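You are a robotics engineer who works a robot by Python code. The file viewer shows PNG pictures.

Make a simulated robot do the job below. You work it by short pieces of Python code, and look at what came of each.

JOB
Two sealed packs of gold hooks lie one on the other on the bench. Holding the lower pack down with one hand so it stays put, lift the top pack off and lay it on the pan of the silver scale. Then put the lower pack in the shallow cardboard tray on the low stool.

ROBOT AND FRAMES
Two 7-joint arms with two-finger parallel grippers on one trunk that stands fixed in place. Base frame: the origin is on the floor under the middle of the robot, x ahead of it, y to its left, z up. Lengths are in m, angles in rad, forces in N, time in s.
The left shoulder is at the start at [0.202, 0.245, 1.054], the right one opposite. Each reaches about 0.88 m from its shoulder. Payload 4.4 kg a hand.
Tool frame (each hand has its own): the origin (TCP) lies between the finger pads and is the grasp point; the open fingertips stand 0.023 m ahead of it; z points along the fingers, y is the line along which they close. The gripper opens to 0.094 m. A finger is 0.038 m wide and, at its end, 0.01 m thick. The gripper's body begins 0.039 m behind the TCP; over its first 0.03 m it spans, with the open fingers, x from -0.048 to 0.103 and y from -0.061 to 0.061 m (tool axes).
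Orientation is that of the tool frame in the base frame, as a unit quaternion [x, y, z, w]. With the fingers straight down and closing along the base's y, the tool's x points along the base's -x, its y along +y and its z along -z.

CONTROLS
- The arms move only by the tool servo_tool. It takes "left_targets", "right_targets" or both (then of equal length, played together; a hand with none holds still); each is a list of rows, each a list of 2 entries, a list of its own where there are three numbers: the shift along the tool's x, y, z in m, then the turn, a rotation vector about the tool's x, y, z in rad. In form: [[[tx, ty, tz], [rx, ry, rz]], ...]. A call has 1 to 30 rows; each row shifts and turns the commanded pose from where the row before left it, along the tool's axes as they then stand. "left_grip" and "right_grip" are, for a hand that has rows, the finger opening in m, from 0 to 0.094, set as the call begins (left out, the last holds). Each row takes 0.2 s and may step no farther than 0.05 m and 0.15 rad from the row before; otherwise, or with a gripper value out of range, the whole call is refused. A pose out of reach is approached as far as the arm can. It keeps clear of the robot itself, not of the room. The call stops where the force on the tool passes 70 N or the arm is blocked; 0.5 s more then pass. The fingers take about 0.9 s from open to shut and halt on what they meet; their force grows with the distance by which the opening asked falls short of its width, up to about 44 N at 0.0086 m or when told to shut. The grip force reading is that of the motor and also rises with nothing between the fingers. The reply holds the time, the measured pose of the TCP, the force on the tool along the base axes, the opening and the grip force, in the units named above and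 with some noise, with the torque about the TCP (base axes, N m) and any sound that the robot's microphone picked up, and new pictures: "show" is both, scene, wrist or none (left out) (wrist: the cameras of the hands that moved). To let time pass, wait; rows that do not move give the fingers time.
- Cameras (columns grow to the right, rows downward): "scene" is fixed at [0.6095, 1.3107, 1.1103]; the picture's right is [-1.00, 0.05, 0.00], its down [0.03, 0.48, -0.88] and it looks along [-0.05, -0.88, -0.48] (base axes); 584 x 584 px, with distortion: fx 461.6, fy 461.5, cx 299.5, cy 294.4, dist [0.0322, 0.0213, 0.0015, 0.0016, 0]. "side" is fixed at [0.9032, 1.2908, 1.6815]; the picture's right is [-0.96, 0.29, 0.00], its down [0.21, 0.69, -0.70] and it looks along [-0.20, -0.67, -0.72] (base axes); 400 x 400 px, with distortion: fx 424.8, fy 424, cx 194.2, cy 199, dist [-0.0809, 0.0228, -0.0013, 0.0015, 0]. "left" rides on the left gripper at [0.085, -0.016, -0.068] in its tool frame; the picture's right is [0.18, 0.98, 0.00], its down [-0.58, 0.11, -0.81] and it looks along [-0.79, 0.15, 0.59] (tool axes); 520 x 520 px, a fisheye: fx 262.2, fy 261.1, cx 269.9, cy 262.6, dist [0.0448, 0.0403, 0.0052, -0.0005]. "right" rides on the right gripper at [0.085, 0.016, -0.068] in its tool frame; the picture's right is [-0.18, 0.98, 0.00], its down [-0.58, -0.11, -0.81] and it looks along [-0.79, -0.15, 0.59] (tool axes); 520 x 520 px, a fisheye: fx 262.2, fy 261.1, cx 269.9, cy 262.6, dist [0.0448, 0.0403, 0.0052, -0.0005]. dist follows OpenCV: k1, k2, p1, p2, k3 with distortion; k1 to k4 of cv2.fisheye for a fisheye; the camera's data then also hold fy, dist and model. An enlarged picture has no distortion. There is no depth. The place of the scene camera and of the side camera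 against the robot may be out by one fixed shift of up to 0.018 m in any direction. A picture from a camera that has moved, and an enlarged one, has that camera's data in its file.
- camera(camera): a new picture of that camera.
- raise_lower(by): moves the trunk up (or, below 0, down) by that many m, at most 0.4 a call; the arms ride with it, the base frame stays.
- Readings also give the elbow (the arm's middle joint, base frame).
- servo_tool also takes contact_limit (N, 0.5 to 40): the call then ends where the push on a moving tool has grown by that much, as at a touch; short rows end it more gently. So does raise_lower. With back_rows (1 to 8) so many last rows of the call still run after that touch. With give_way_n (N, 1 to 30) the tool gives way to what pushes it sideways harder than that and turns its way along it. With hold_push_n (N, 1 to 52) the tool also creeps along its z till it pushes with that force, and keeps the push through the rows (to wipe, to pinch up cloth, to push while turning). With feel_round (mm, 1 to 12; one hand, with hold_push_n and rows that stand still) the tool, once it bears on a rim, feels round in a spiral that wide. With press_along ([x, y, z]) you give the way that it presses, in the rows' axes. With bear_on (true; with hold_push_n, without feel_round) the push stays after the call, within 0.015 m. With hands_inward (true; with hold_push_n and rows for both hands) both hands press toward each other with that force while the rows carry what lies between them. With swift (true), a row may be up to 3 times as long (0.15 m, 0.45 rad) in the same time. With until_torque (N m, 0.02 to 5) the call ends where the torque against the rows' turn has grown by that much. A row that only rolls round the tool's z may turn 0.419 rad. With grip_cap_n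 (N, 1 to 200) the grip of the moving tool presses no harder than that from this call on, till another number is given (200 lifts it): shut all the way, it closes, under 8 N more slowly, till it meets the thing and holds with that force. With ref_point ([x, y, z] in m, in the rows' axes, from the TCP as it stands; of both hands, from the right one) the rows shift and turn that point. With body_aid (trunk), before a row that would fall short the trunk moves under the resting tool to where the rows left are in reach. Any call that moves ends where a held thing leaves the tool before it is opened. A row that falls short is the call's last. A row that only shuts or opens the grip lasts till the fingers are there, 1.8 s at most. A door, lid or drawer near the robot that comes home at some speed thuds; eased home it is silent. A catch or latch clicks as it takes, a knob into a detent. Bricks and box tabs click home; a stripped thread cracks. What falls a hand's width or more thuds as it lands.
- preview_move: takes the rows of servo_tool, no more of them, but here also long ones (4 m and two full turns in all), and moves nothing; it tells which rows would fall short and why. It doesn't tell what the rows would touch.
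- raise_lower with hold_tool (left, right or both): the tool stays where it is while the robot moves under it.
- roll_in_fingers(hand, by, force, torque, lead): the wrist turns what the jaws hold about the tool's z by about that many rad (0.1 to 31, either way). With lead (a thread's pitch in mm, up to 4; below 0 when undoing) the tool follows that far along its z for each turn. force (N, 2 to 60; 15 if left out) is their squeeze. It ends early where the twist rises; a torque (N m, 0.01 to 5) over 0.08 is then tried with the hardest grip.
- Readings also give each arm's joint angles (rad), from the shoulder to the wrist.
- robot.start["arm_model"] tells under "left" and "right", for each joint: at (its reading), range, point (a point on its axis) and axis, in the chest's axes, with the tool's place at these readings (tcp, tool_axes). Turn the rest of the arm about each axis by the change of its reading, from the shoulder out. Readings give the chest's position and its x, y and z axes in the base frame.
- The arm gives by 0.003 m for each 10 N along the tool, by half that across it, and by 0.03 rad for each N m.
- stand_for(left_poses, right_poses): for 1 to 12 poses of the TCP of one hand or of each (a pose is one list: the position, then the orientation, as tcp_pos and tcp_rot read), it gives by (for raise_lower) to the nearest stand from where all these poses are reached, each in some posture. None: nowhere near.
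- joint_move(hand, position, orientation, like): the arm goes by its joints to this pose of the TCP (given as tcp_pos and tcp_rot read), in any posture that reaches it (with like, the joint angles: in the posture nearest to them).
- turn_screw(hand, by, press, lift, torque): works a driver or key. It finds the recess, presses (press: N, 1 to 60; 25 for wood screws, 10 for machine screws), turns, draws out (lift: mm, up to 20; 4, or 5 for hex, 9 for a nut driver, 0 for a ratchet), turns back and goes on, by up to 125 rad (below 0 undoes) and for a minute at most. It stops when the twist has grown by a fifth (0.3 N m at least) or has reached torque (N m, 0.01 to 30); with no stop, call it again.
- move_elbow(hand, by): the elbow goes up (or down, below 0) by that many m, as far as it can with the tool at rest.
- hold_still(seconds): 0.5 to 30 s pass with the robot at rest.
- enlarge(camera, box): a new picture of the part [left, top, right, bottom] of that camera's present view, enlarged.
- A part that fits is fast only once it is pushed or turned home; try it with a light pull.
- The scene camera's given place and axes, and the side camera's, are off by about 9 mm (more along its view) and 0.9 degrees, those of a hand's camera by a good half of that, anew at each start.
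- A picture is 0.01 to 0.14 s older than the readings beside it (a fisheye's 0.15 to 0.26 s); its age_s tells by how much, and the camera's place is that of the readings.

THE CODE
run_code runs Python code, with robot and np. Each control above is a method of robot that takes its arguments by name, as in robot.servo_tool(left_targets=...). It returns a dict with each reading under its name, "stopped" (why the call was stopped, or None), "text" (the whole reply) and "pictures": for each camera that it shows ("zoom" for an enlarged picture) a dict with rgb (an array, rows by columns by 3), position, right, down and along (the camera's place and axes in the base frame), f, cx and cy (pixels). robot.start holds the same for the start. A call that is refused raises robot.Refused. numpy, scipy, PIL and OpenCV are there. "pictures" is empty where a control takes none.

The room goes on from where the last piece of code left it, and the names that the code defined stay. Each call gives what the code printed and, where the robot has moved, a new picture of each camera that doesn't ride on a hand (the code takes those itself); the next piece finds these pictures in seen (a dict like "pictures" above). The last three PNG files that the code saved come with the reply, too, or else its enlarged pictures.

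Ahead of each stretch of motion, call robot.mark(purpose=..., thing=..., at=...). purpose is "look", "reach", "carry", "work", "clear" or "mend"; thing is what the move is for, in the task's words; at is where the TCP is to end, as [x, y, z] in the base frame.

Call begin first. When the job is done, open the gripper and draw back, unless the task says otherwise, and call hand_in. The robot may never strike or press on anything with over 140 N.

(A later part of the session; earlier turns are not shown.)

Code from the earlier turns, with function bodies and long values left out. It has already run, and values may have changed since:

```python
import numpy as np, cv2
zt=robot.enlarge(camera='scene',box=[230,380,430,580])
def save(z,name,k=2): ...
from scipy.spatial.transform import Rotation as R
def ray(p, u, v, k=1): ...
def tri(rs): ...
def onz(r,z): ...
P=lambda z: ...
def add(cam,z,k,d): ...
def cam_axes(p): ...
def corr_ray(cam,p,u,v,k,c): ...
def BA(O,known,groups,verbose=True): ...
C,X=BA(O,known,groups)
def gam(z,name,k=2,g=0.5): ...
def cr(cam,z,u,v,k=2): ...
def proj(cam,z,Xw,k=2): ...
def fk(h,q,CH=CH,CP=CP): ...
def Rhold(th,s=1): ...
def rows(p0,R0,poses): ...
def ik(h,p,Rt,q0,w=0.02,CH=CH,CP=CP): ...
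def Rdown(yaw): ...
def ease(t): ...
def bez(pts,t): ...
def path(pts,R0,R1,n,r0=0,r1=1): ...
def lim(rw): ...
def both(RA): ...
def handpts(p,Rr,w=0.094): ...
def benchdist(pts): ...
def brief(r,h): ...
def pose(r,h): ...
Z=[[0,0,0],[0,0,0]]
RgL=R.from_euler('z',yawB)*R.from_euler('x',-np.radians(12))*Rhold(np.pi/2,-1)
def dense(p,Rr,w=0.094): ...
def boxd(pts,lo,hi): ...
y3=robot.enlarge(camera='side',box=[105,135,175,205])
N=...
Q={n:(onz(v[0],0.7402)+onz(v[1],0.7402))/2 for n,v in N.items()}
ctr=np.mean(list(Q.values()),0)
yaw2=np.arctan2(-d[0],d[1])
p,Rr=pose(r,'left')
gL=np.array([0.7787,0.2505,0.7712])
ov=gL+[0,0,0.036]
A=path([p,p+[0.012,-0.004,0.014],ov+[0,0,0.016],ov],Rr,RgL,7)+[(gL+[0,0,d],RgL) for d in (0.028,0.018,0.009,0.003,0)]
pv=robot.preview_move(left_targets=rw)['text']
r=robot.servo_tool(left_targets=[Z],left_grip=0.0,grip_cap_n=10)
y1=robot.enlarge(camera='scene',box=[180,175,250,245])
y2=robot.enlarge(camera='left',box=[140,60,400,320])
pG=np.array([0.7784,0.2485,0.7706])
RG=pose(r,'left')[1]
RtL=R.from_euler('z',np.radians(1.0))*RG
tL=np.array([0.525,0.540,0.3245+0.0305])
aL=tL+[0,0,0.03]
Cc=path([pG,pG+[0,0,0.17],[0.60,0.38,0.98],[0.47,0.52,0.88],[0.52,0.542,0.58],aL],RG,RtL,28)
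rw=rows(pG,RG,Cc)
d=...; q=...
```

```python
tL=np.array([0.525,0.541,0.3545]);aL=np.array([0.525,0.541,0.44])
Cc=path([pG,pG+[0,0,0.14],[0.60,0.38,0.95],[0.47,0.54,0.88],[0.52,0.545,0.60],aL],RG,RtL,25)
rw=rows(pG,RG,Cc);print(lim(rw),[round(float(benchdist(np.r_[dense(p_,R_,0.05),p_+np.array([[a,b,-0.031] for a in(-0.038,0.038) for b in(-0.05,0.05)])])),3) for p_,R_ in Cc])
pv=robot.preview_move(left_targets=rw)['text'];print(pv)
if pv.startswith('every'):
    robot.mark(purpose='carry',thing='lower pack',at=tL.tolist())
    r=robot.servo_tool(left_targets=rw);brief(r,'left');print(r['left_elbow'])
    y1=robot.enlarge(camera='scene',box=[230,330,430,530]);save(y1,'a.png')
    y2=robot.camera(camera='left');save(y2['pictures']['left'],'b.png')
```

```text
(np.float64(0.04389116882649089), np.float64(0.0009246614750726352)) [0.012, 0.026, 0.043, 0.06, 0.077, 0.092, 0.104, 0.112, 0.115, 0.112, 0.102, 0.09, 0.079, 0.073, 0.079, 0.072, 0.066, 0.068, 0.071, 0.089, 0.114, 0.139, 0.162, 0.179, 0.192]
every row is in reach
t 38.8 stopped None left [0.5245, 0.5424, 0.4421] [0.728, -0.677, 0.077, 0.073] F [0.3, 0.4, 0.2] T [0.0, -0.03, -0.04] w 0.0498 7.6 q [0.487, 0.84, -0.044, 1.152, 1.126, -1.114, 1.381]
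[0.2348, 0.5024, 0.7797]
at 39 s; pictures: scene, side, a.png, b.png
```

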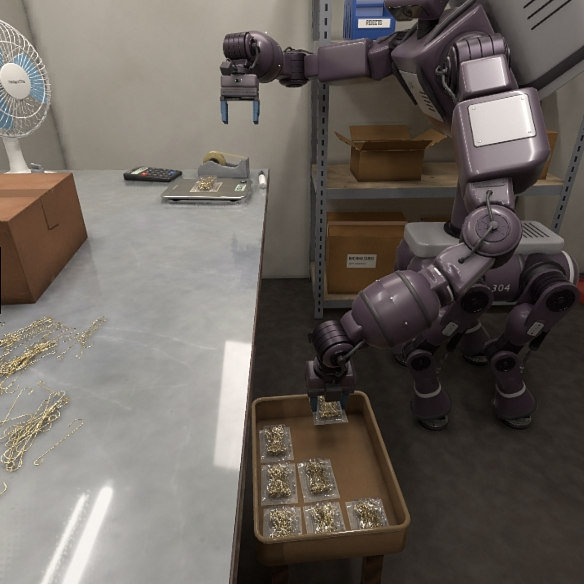

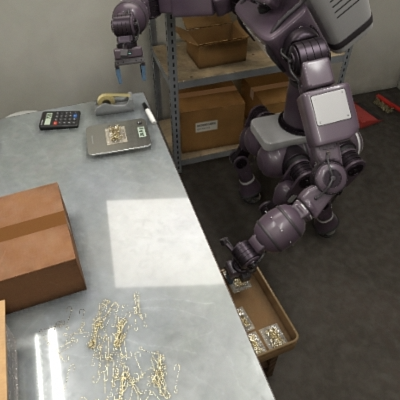

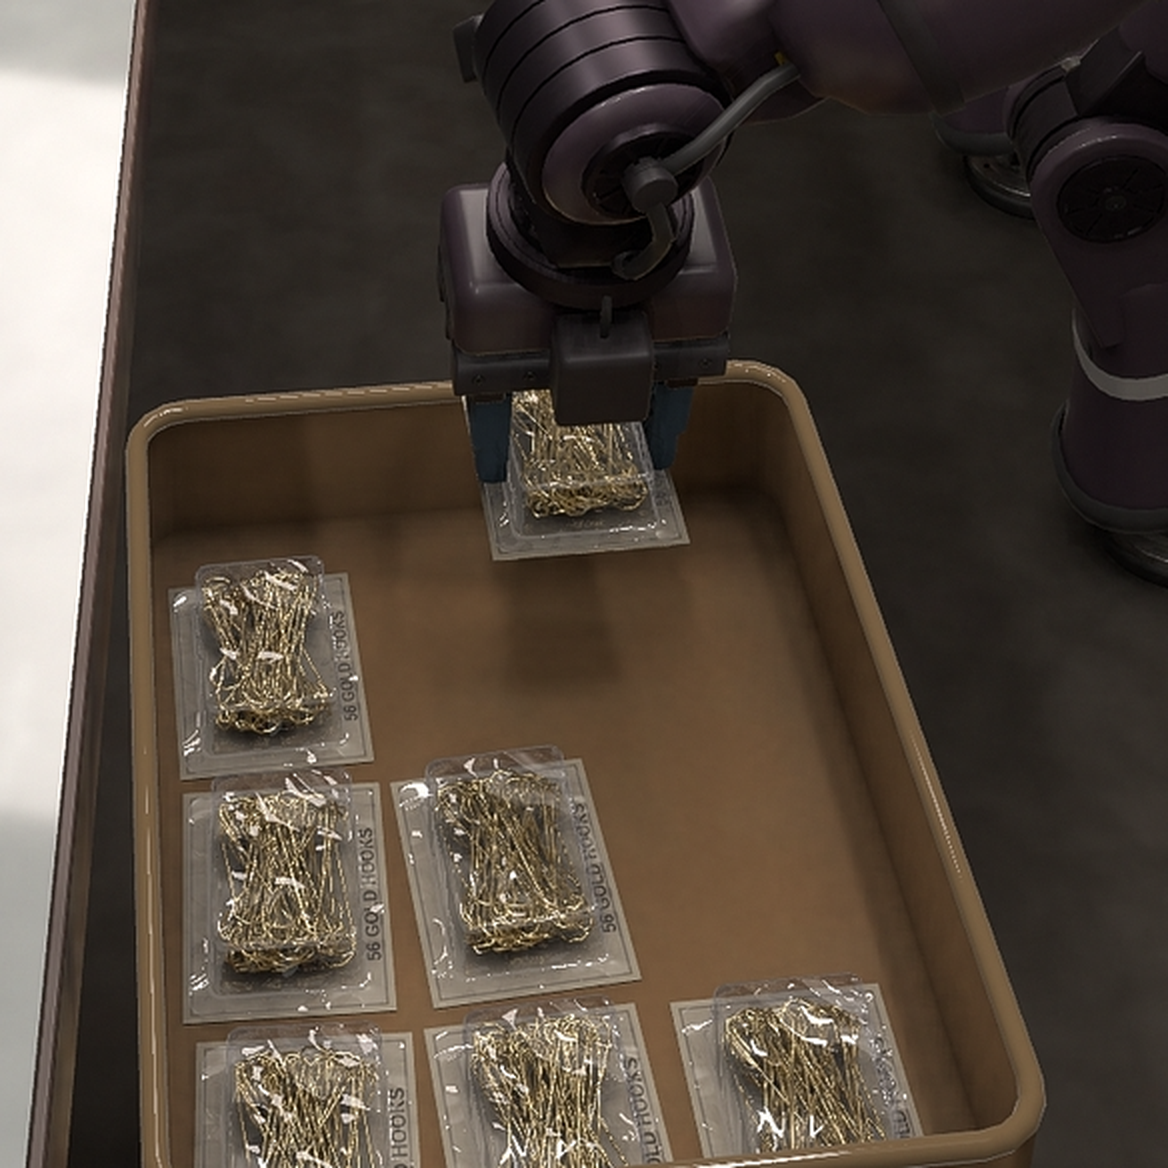

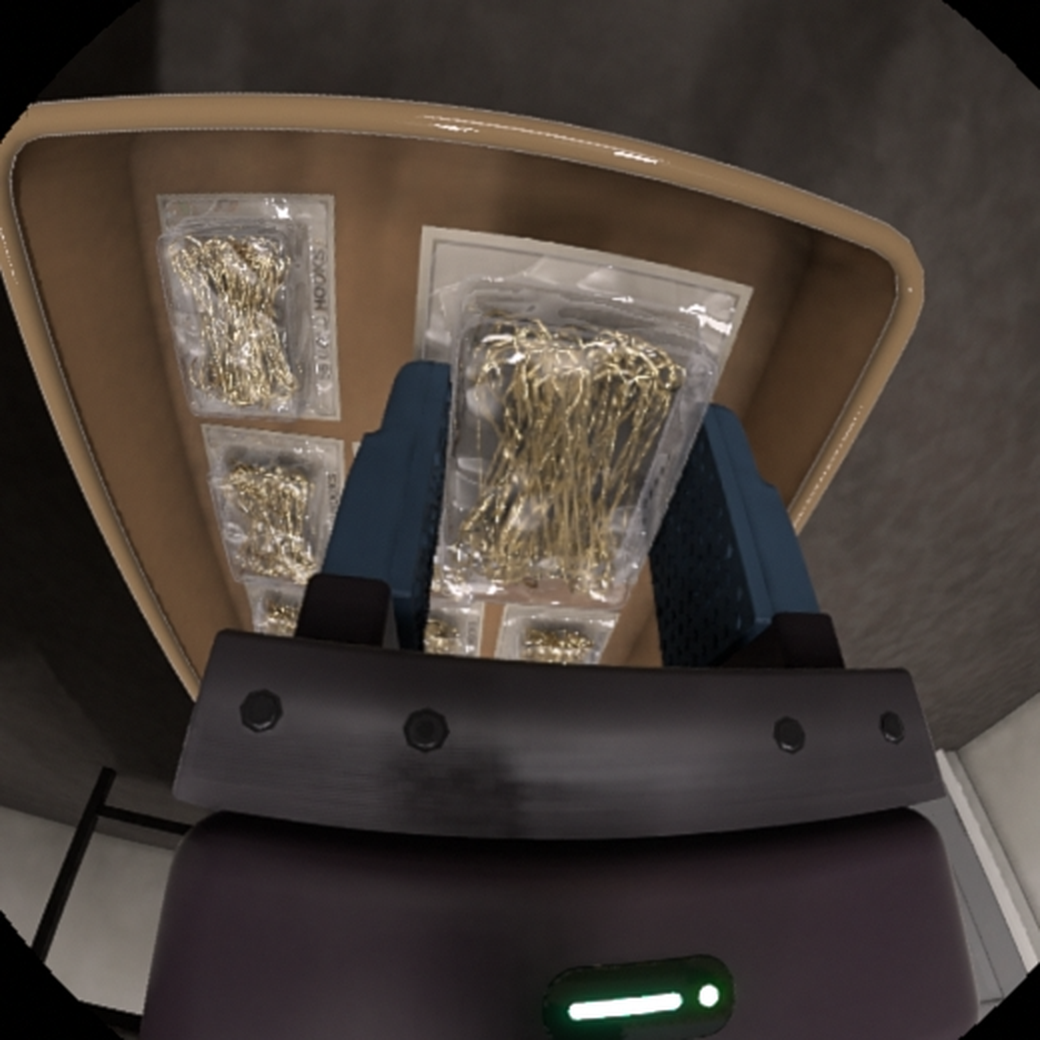

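```python
pl=y2['pictures']['left']
for n,uv,suv in [('DNR',(334,195),(347,287)),('DFR',(158,196),(168,303)),('DNL',(340,419),(373,475)),('EFR',(201,425),(183,508))]:
    print(n,X[n],tri([cr('left',pl,*uv),cr('scene',zt,*suv)]),onz(cr('left',pl,*uv),0.3247))
print('rim inner',[onz(cr('left',pl,*uv),0.391) for uv in [(300,131),(520,152),(700,196)]])
print('held',[onz(cr('scene',y1,*uv),0.4421-0.029) for uv in [(492,560),(690,543)]],[onz(cr('left',pl,*uv),0.4421-0.029) for uv in [(422,226),(753,288)]])
```

```text
DNR [0.6053 0.5073 0.3246] (array([0.6056, 0.5044, 0.3217]), [0.0005, 0.0005]) [0.6052 0.5038 0.3247]
DFR [0.6749 0.5135 0.3247] (array([0.6755, 0.5111, 0.3227]), [0.0005, 0.0005]) [0.6747 0.5105 0.3247]
DNL [0.5972 0.6006 0.3244] (array([0.5977, 0.5987, 0.3222]), [0.0004, 0.0004]) [0.5974 0.5971 0.3247]
EFR [0.6653 0.6135 0.3247] (array([0.666 , 0.6124, 0.3238]), [0.0005, 0.0005]) [0.6661 0.6117 0.3247]
rim inner [array([0.5947, 0.4794, 0.391 ]), array([0.545 , 0.4758, 0.391 ]), array([0.5021, 0.4738, 0.391 ])]
held [array([0.555 , 0.5932, 0.4131]), array([0.4848, 0.5876, 0.4131])] [array([0.5606, 0.4928, 0.4131]), array([0.4911, 0.4876, 0.4131])]
at 39 s; pictures: none, as the robot has not moved
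```

```python
bL=np.array([0.525,0.541,0.360])
robot.mark(purpose='carry',thing='lower pack',at=[0.525,0.541,0.352])
A=path([aL,bL],RtL,RtL,7)
r=robot.servo_tool(left_targets=rows(aL,RtL,A));brief(r,'left')
if r['stopped'] is None and abs(r['left_wrist_force'][2])<2:
    A=[(bL-[0,0,d],RtL) for d in (0.003,0.0055,0.0075,0.0095,0.0115,0.0135,0.0155)]
    r=robot.servo_tool(left_targets=rows(bL,RtL,A),contact_limit=2);brief(r,'left')
y1=robot.enlarge(camera='scene',box=[260,380,380,500]);save(y1,'a.png')
y2=robot.camera(camera='left');save(y2['pictures']['left'],'b.png')
```

```text
t 40.7 stopped None left [0.5241, 0.5392, 0.3633] [0.728, -0.677, 0.077, 0.073] F [-0.4, 0.9, -0.4] T [-0.02, -0.01, 0.0] w 0.0498 7.0 q [0.665, 0.719, -0.08, 0.744, 1.127, -0.983, 1.141]
t 42.3 stopped stopped in row 6 (left hand): the force on the tool changed by as much as was asked; the commanded pose now lies on the row's line, as far along as the tool got left [0.524, 0.5419, 0.3544] [0.728, -0.677, 0.077, 0.073] F [0.5, 0.7, 1.2] T [0.0, -0.02, -0.02] w 0.0498 6.7 q [0.696, 0.705, -0.079, 0.675, 1.133, -0.967, 1.098]
at 42 s; pictures: scene, side, a.png, b.png
```

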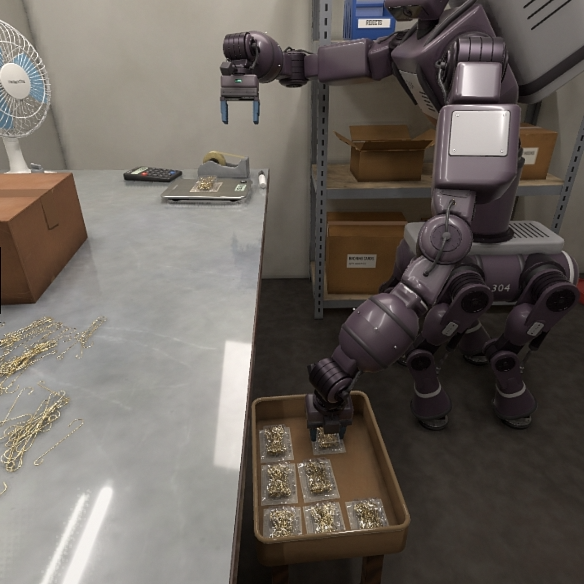

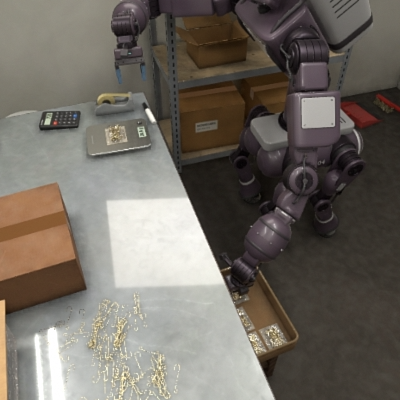

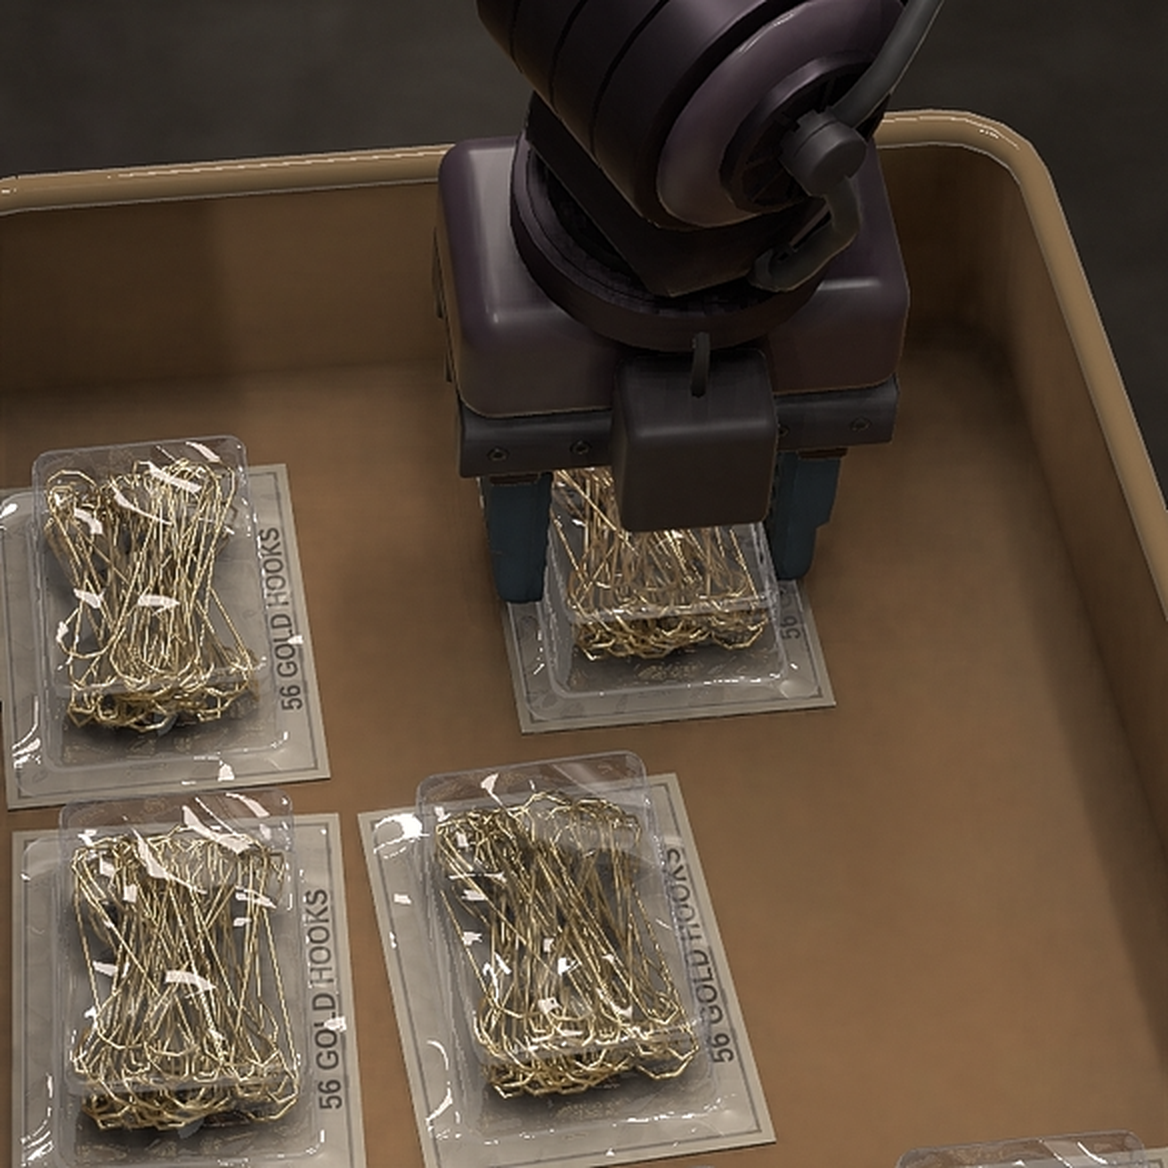

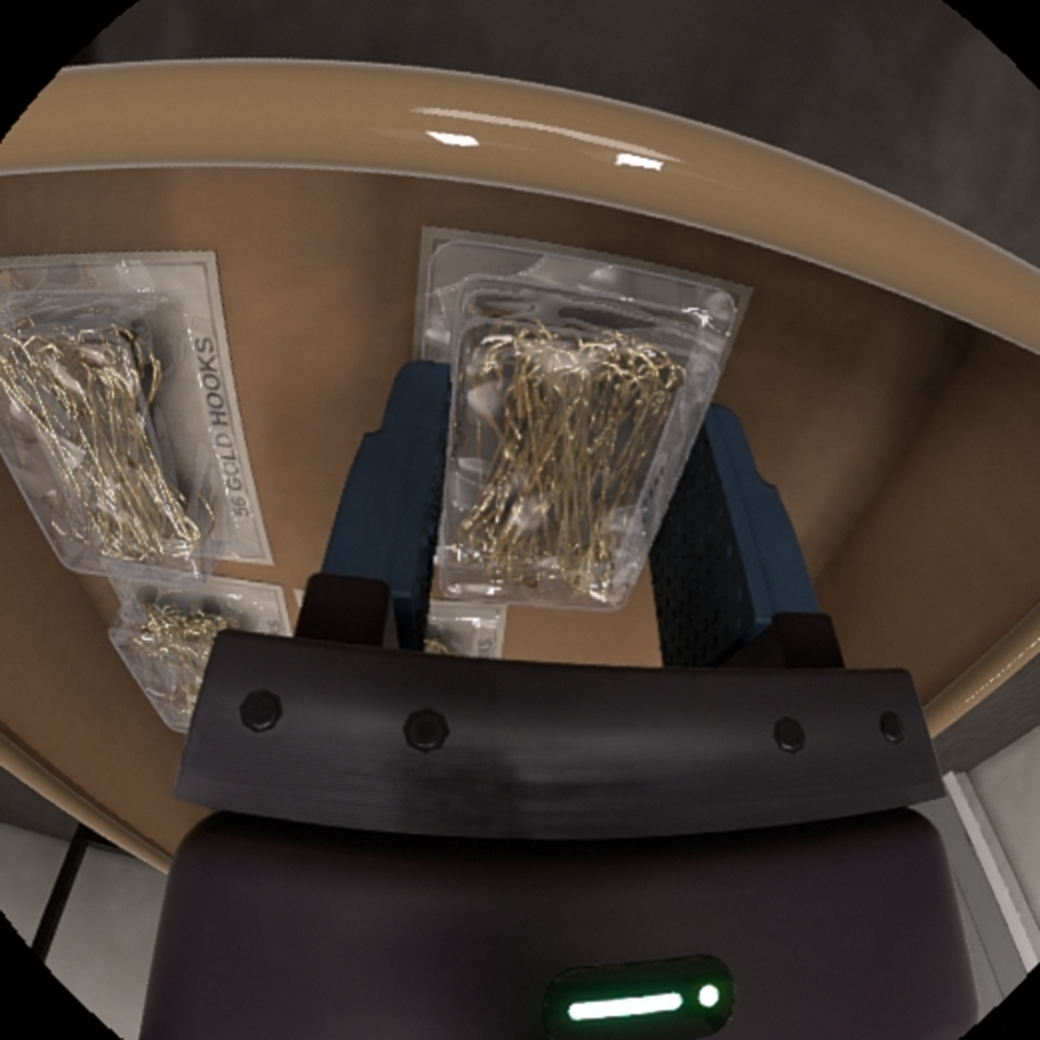

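```python
p=np.array([0.524,0.5415,0.354]);eL=np.array([0.50,0.53,0.56])
robot.mark(purpose='clear',thing='lower pack',at=eL.tolist())
r=robot.servo_tool(left_targets=[Z],left_grip=0.074);brief(r,'left')
A=path([p,p+[0,0,0.05],p+[0,0,0.14],eL],RtL,RtL,10)
rw=rows(p,RtL,A);print(lim(rw))
r=robot.servo_tool(left_targets=rw);brief(r,'left')
y1=robot.enlarge(camera='scene',box=[230,380,430,580]);save(y1,'a.png')
y2=robot.enlarge(camera='scene',box=[155,140,275,260]);save(y2,'b.png')
y3=robot.camera(camera='left');save(y3['pictures']['left'],'c.png')
```

```text
t 43.1 stopped None left [0.5236, 0.5416, 0.3542] [0.728, -0.677, 0.077, 0.073] F [-0.2, -0.5, -0.4] T [0.0, 0.01, -0.04] w 0.0735 0.0 q [0.691, 0.705, -0.079, 0.681, 1.133, -0.967, 1.1]
(np.float64(0.029587072869523483), np.float64(1.962615573354719e-17))
t 45.6 stopped None left [0.501, 0.5286, 0.5626] [0.728, -0.677, 0.077, 0.073] F [-0.3, 1.1, 0.1] T [0.0, -0.01, 0.03] w 0.0735 0.1 q [0.244, 0.977, 0.11, 1.613, 1.171, -1.262, 1.623]
at 46 s; pictures: scene, side, a.png, b.png, c.png
```

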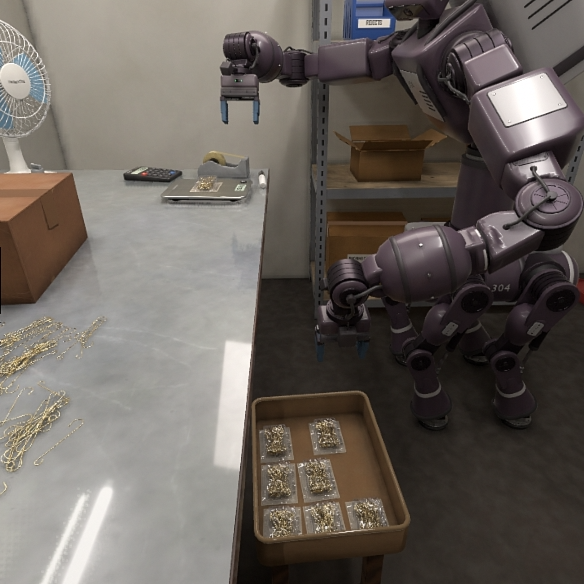

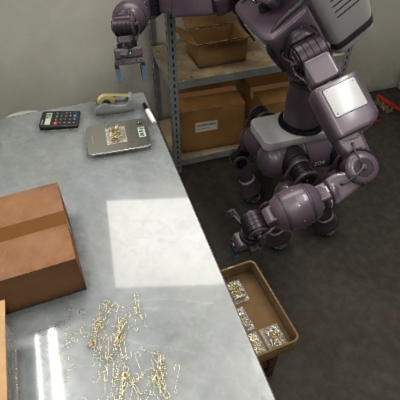

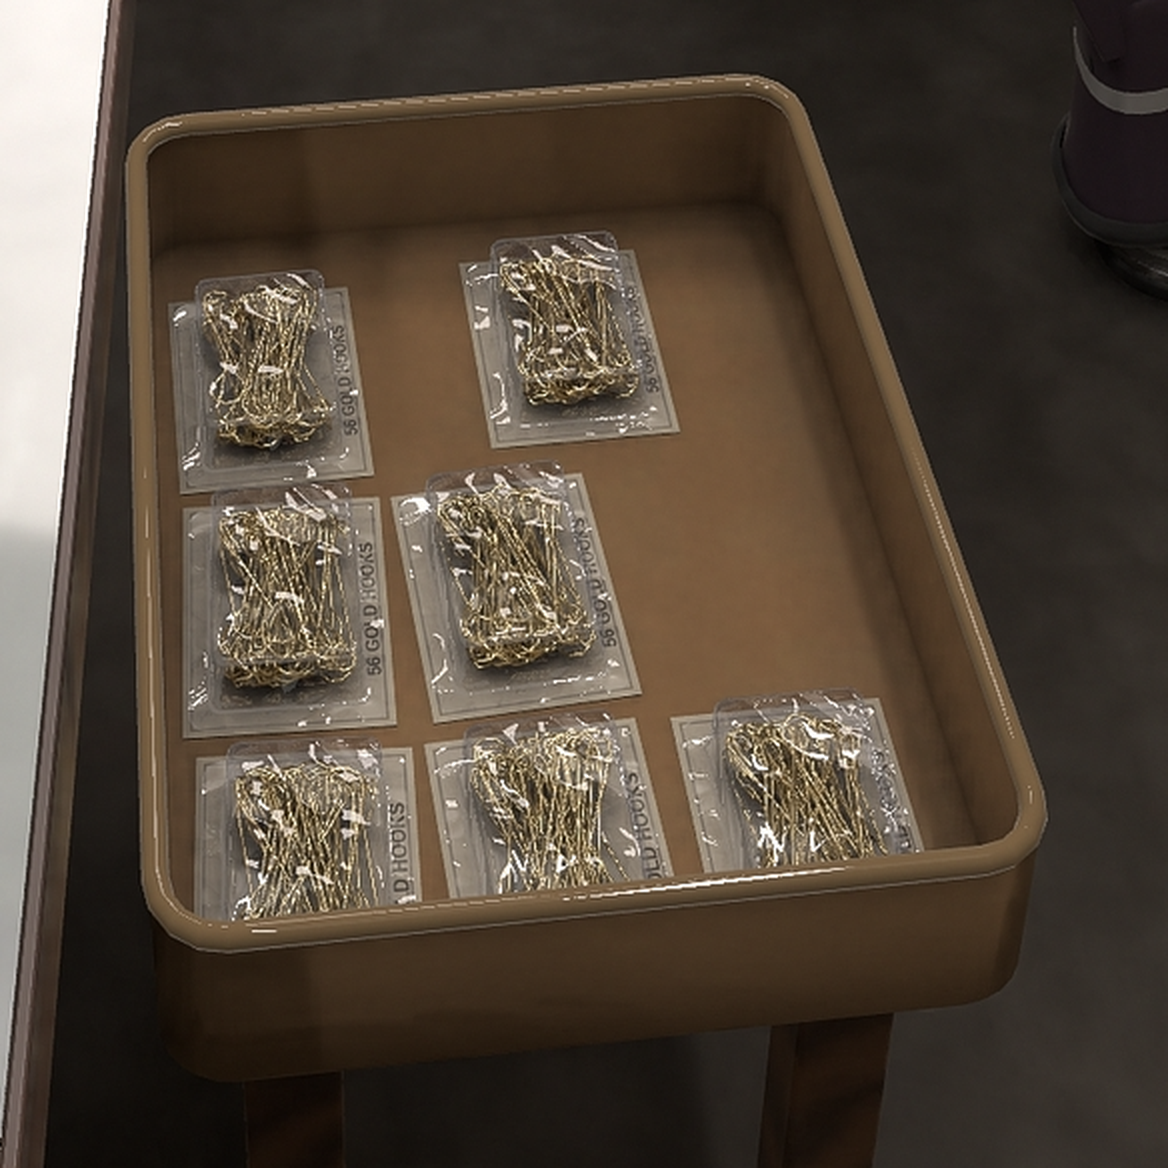

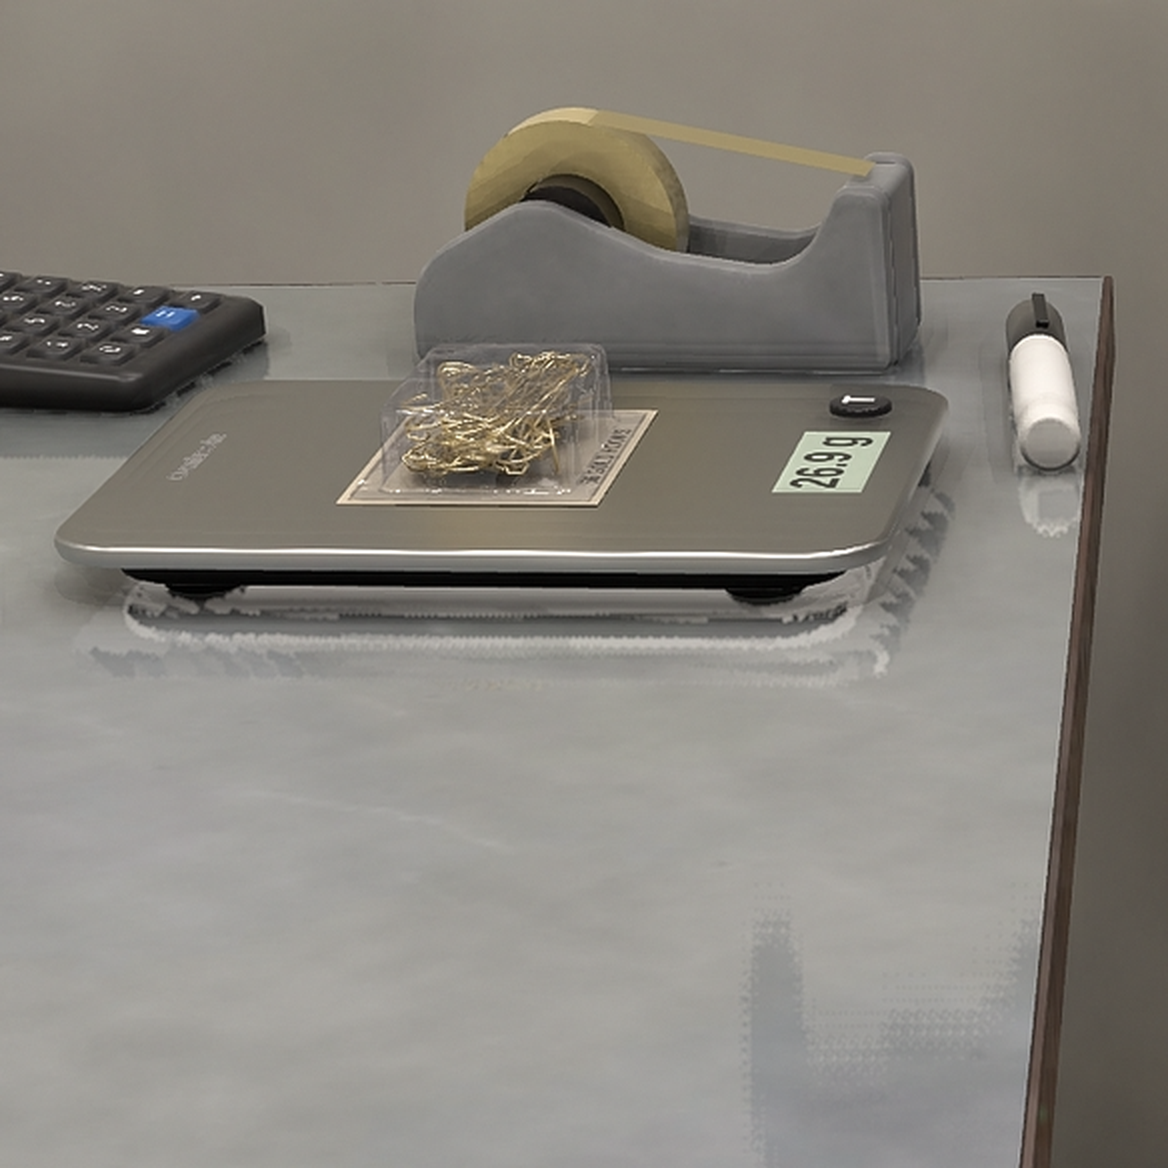

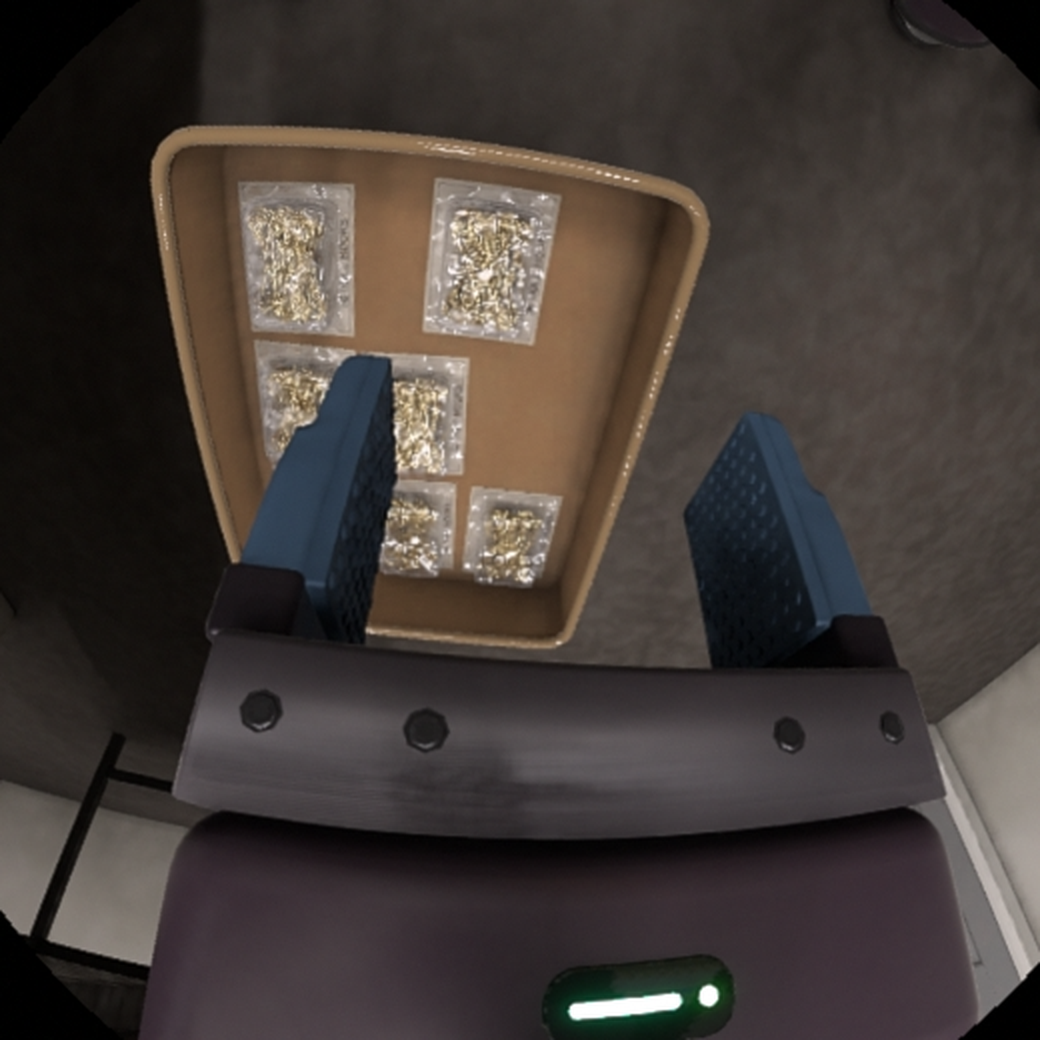

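Request:
hand_in()

```text
Handed in.
```

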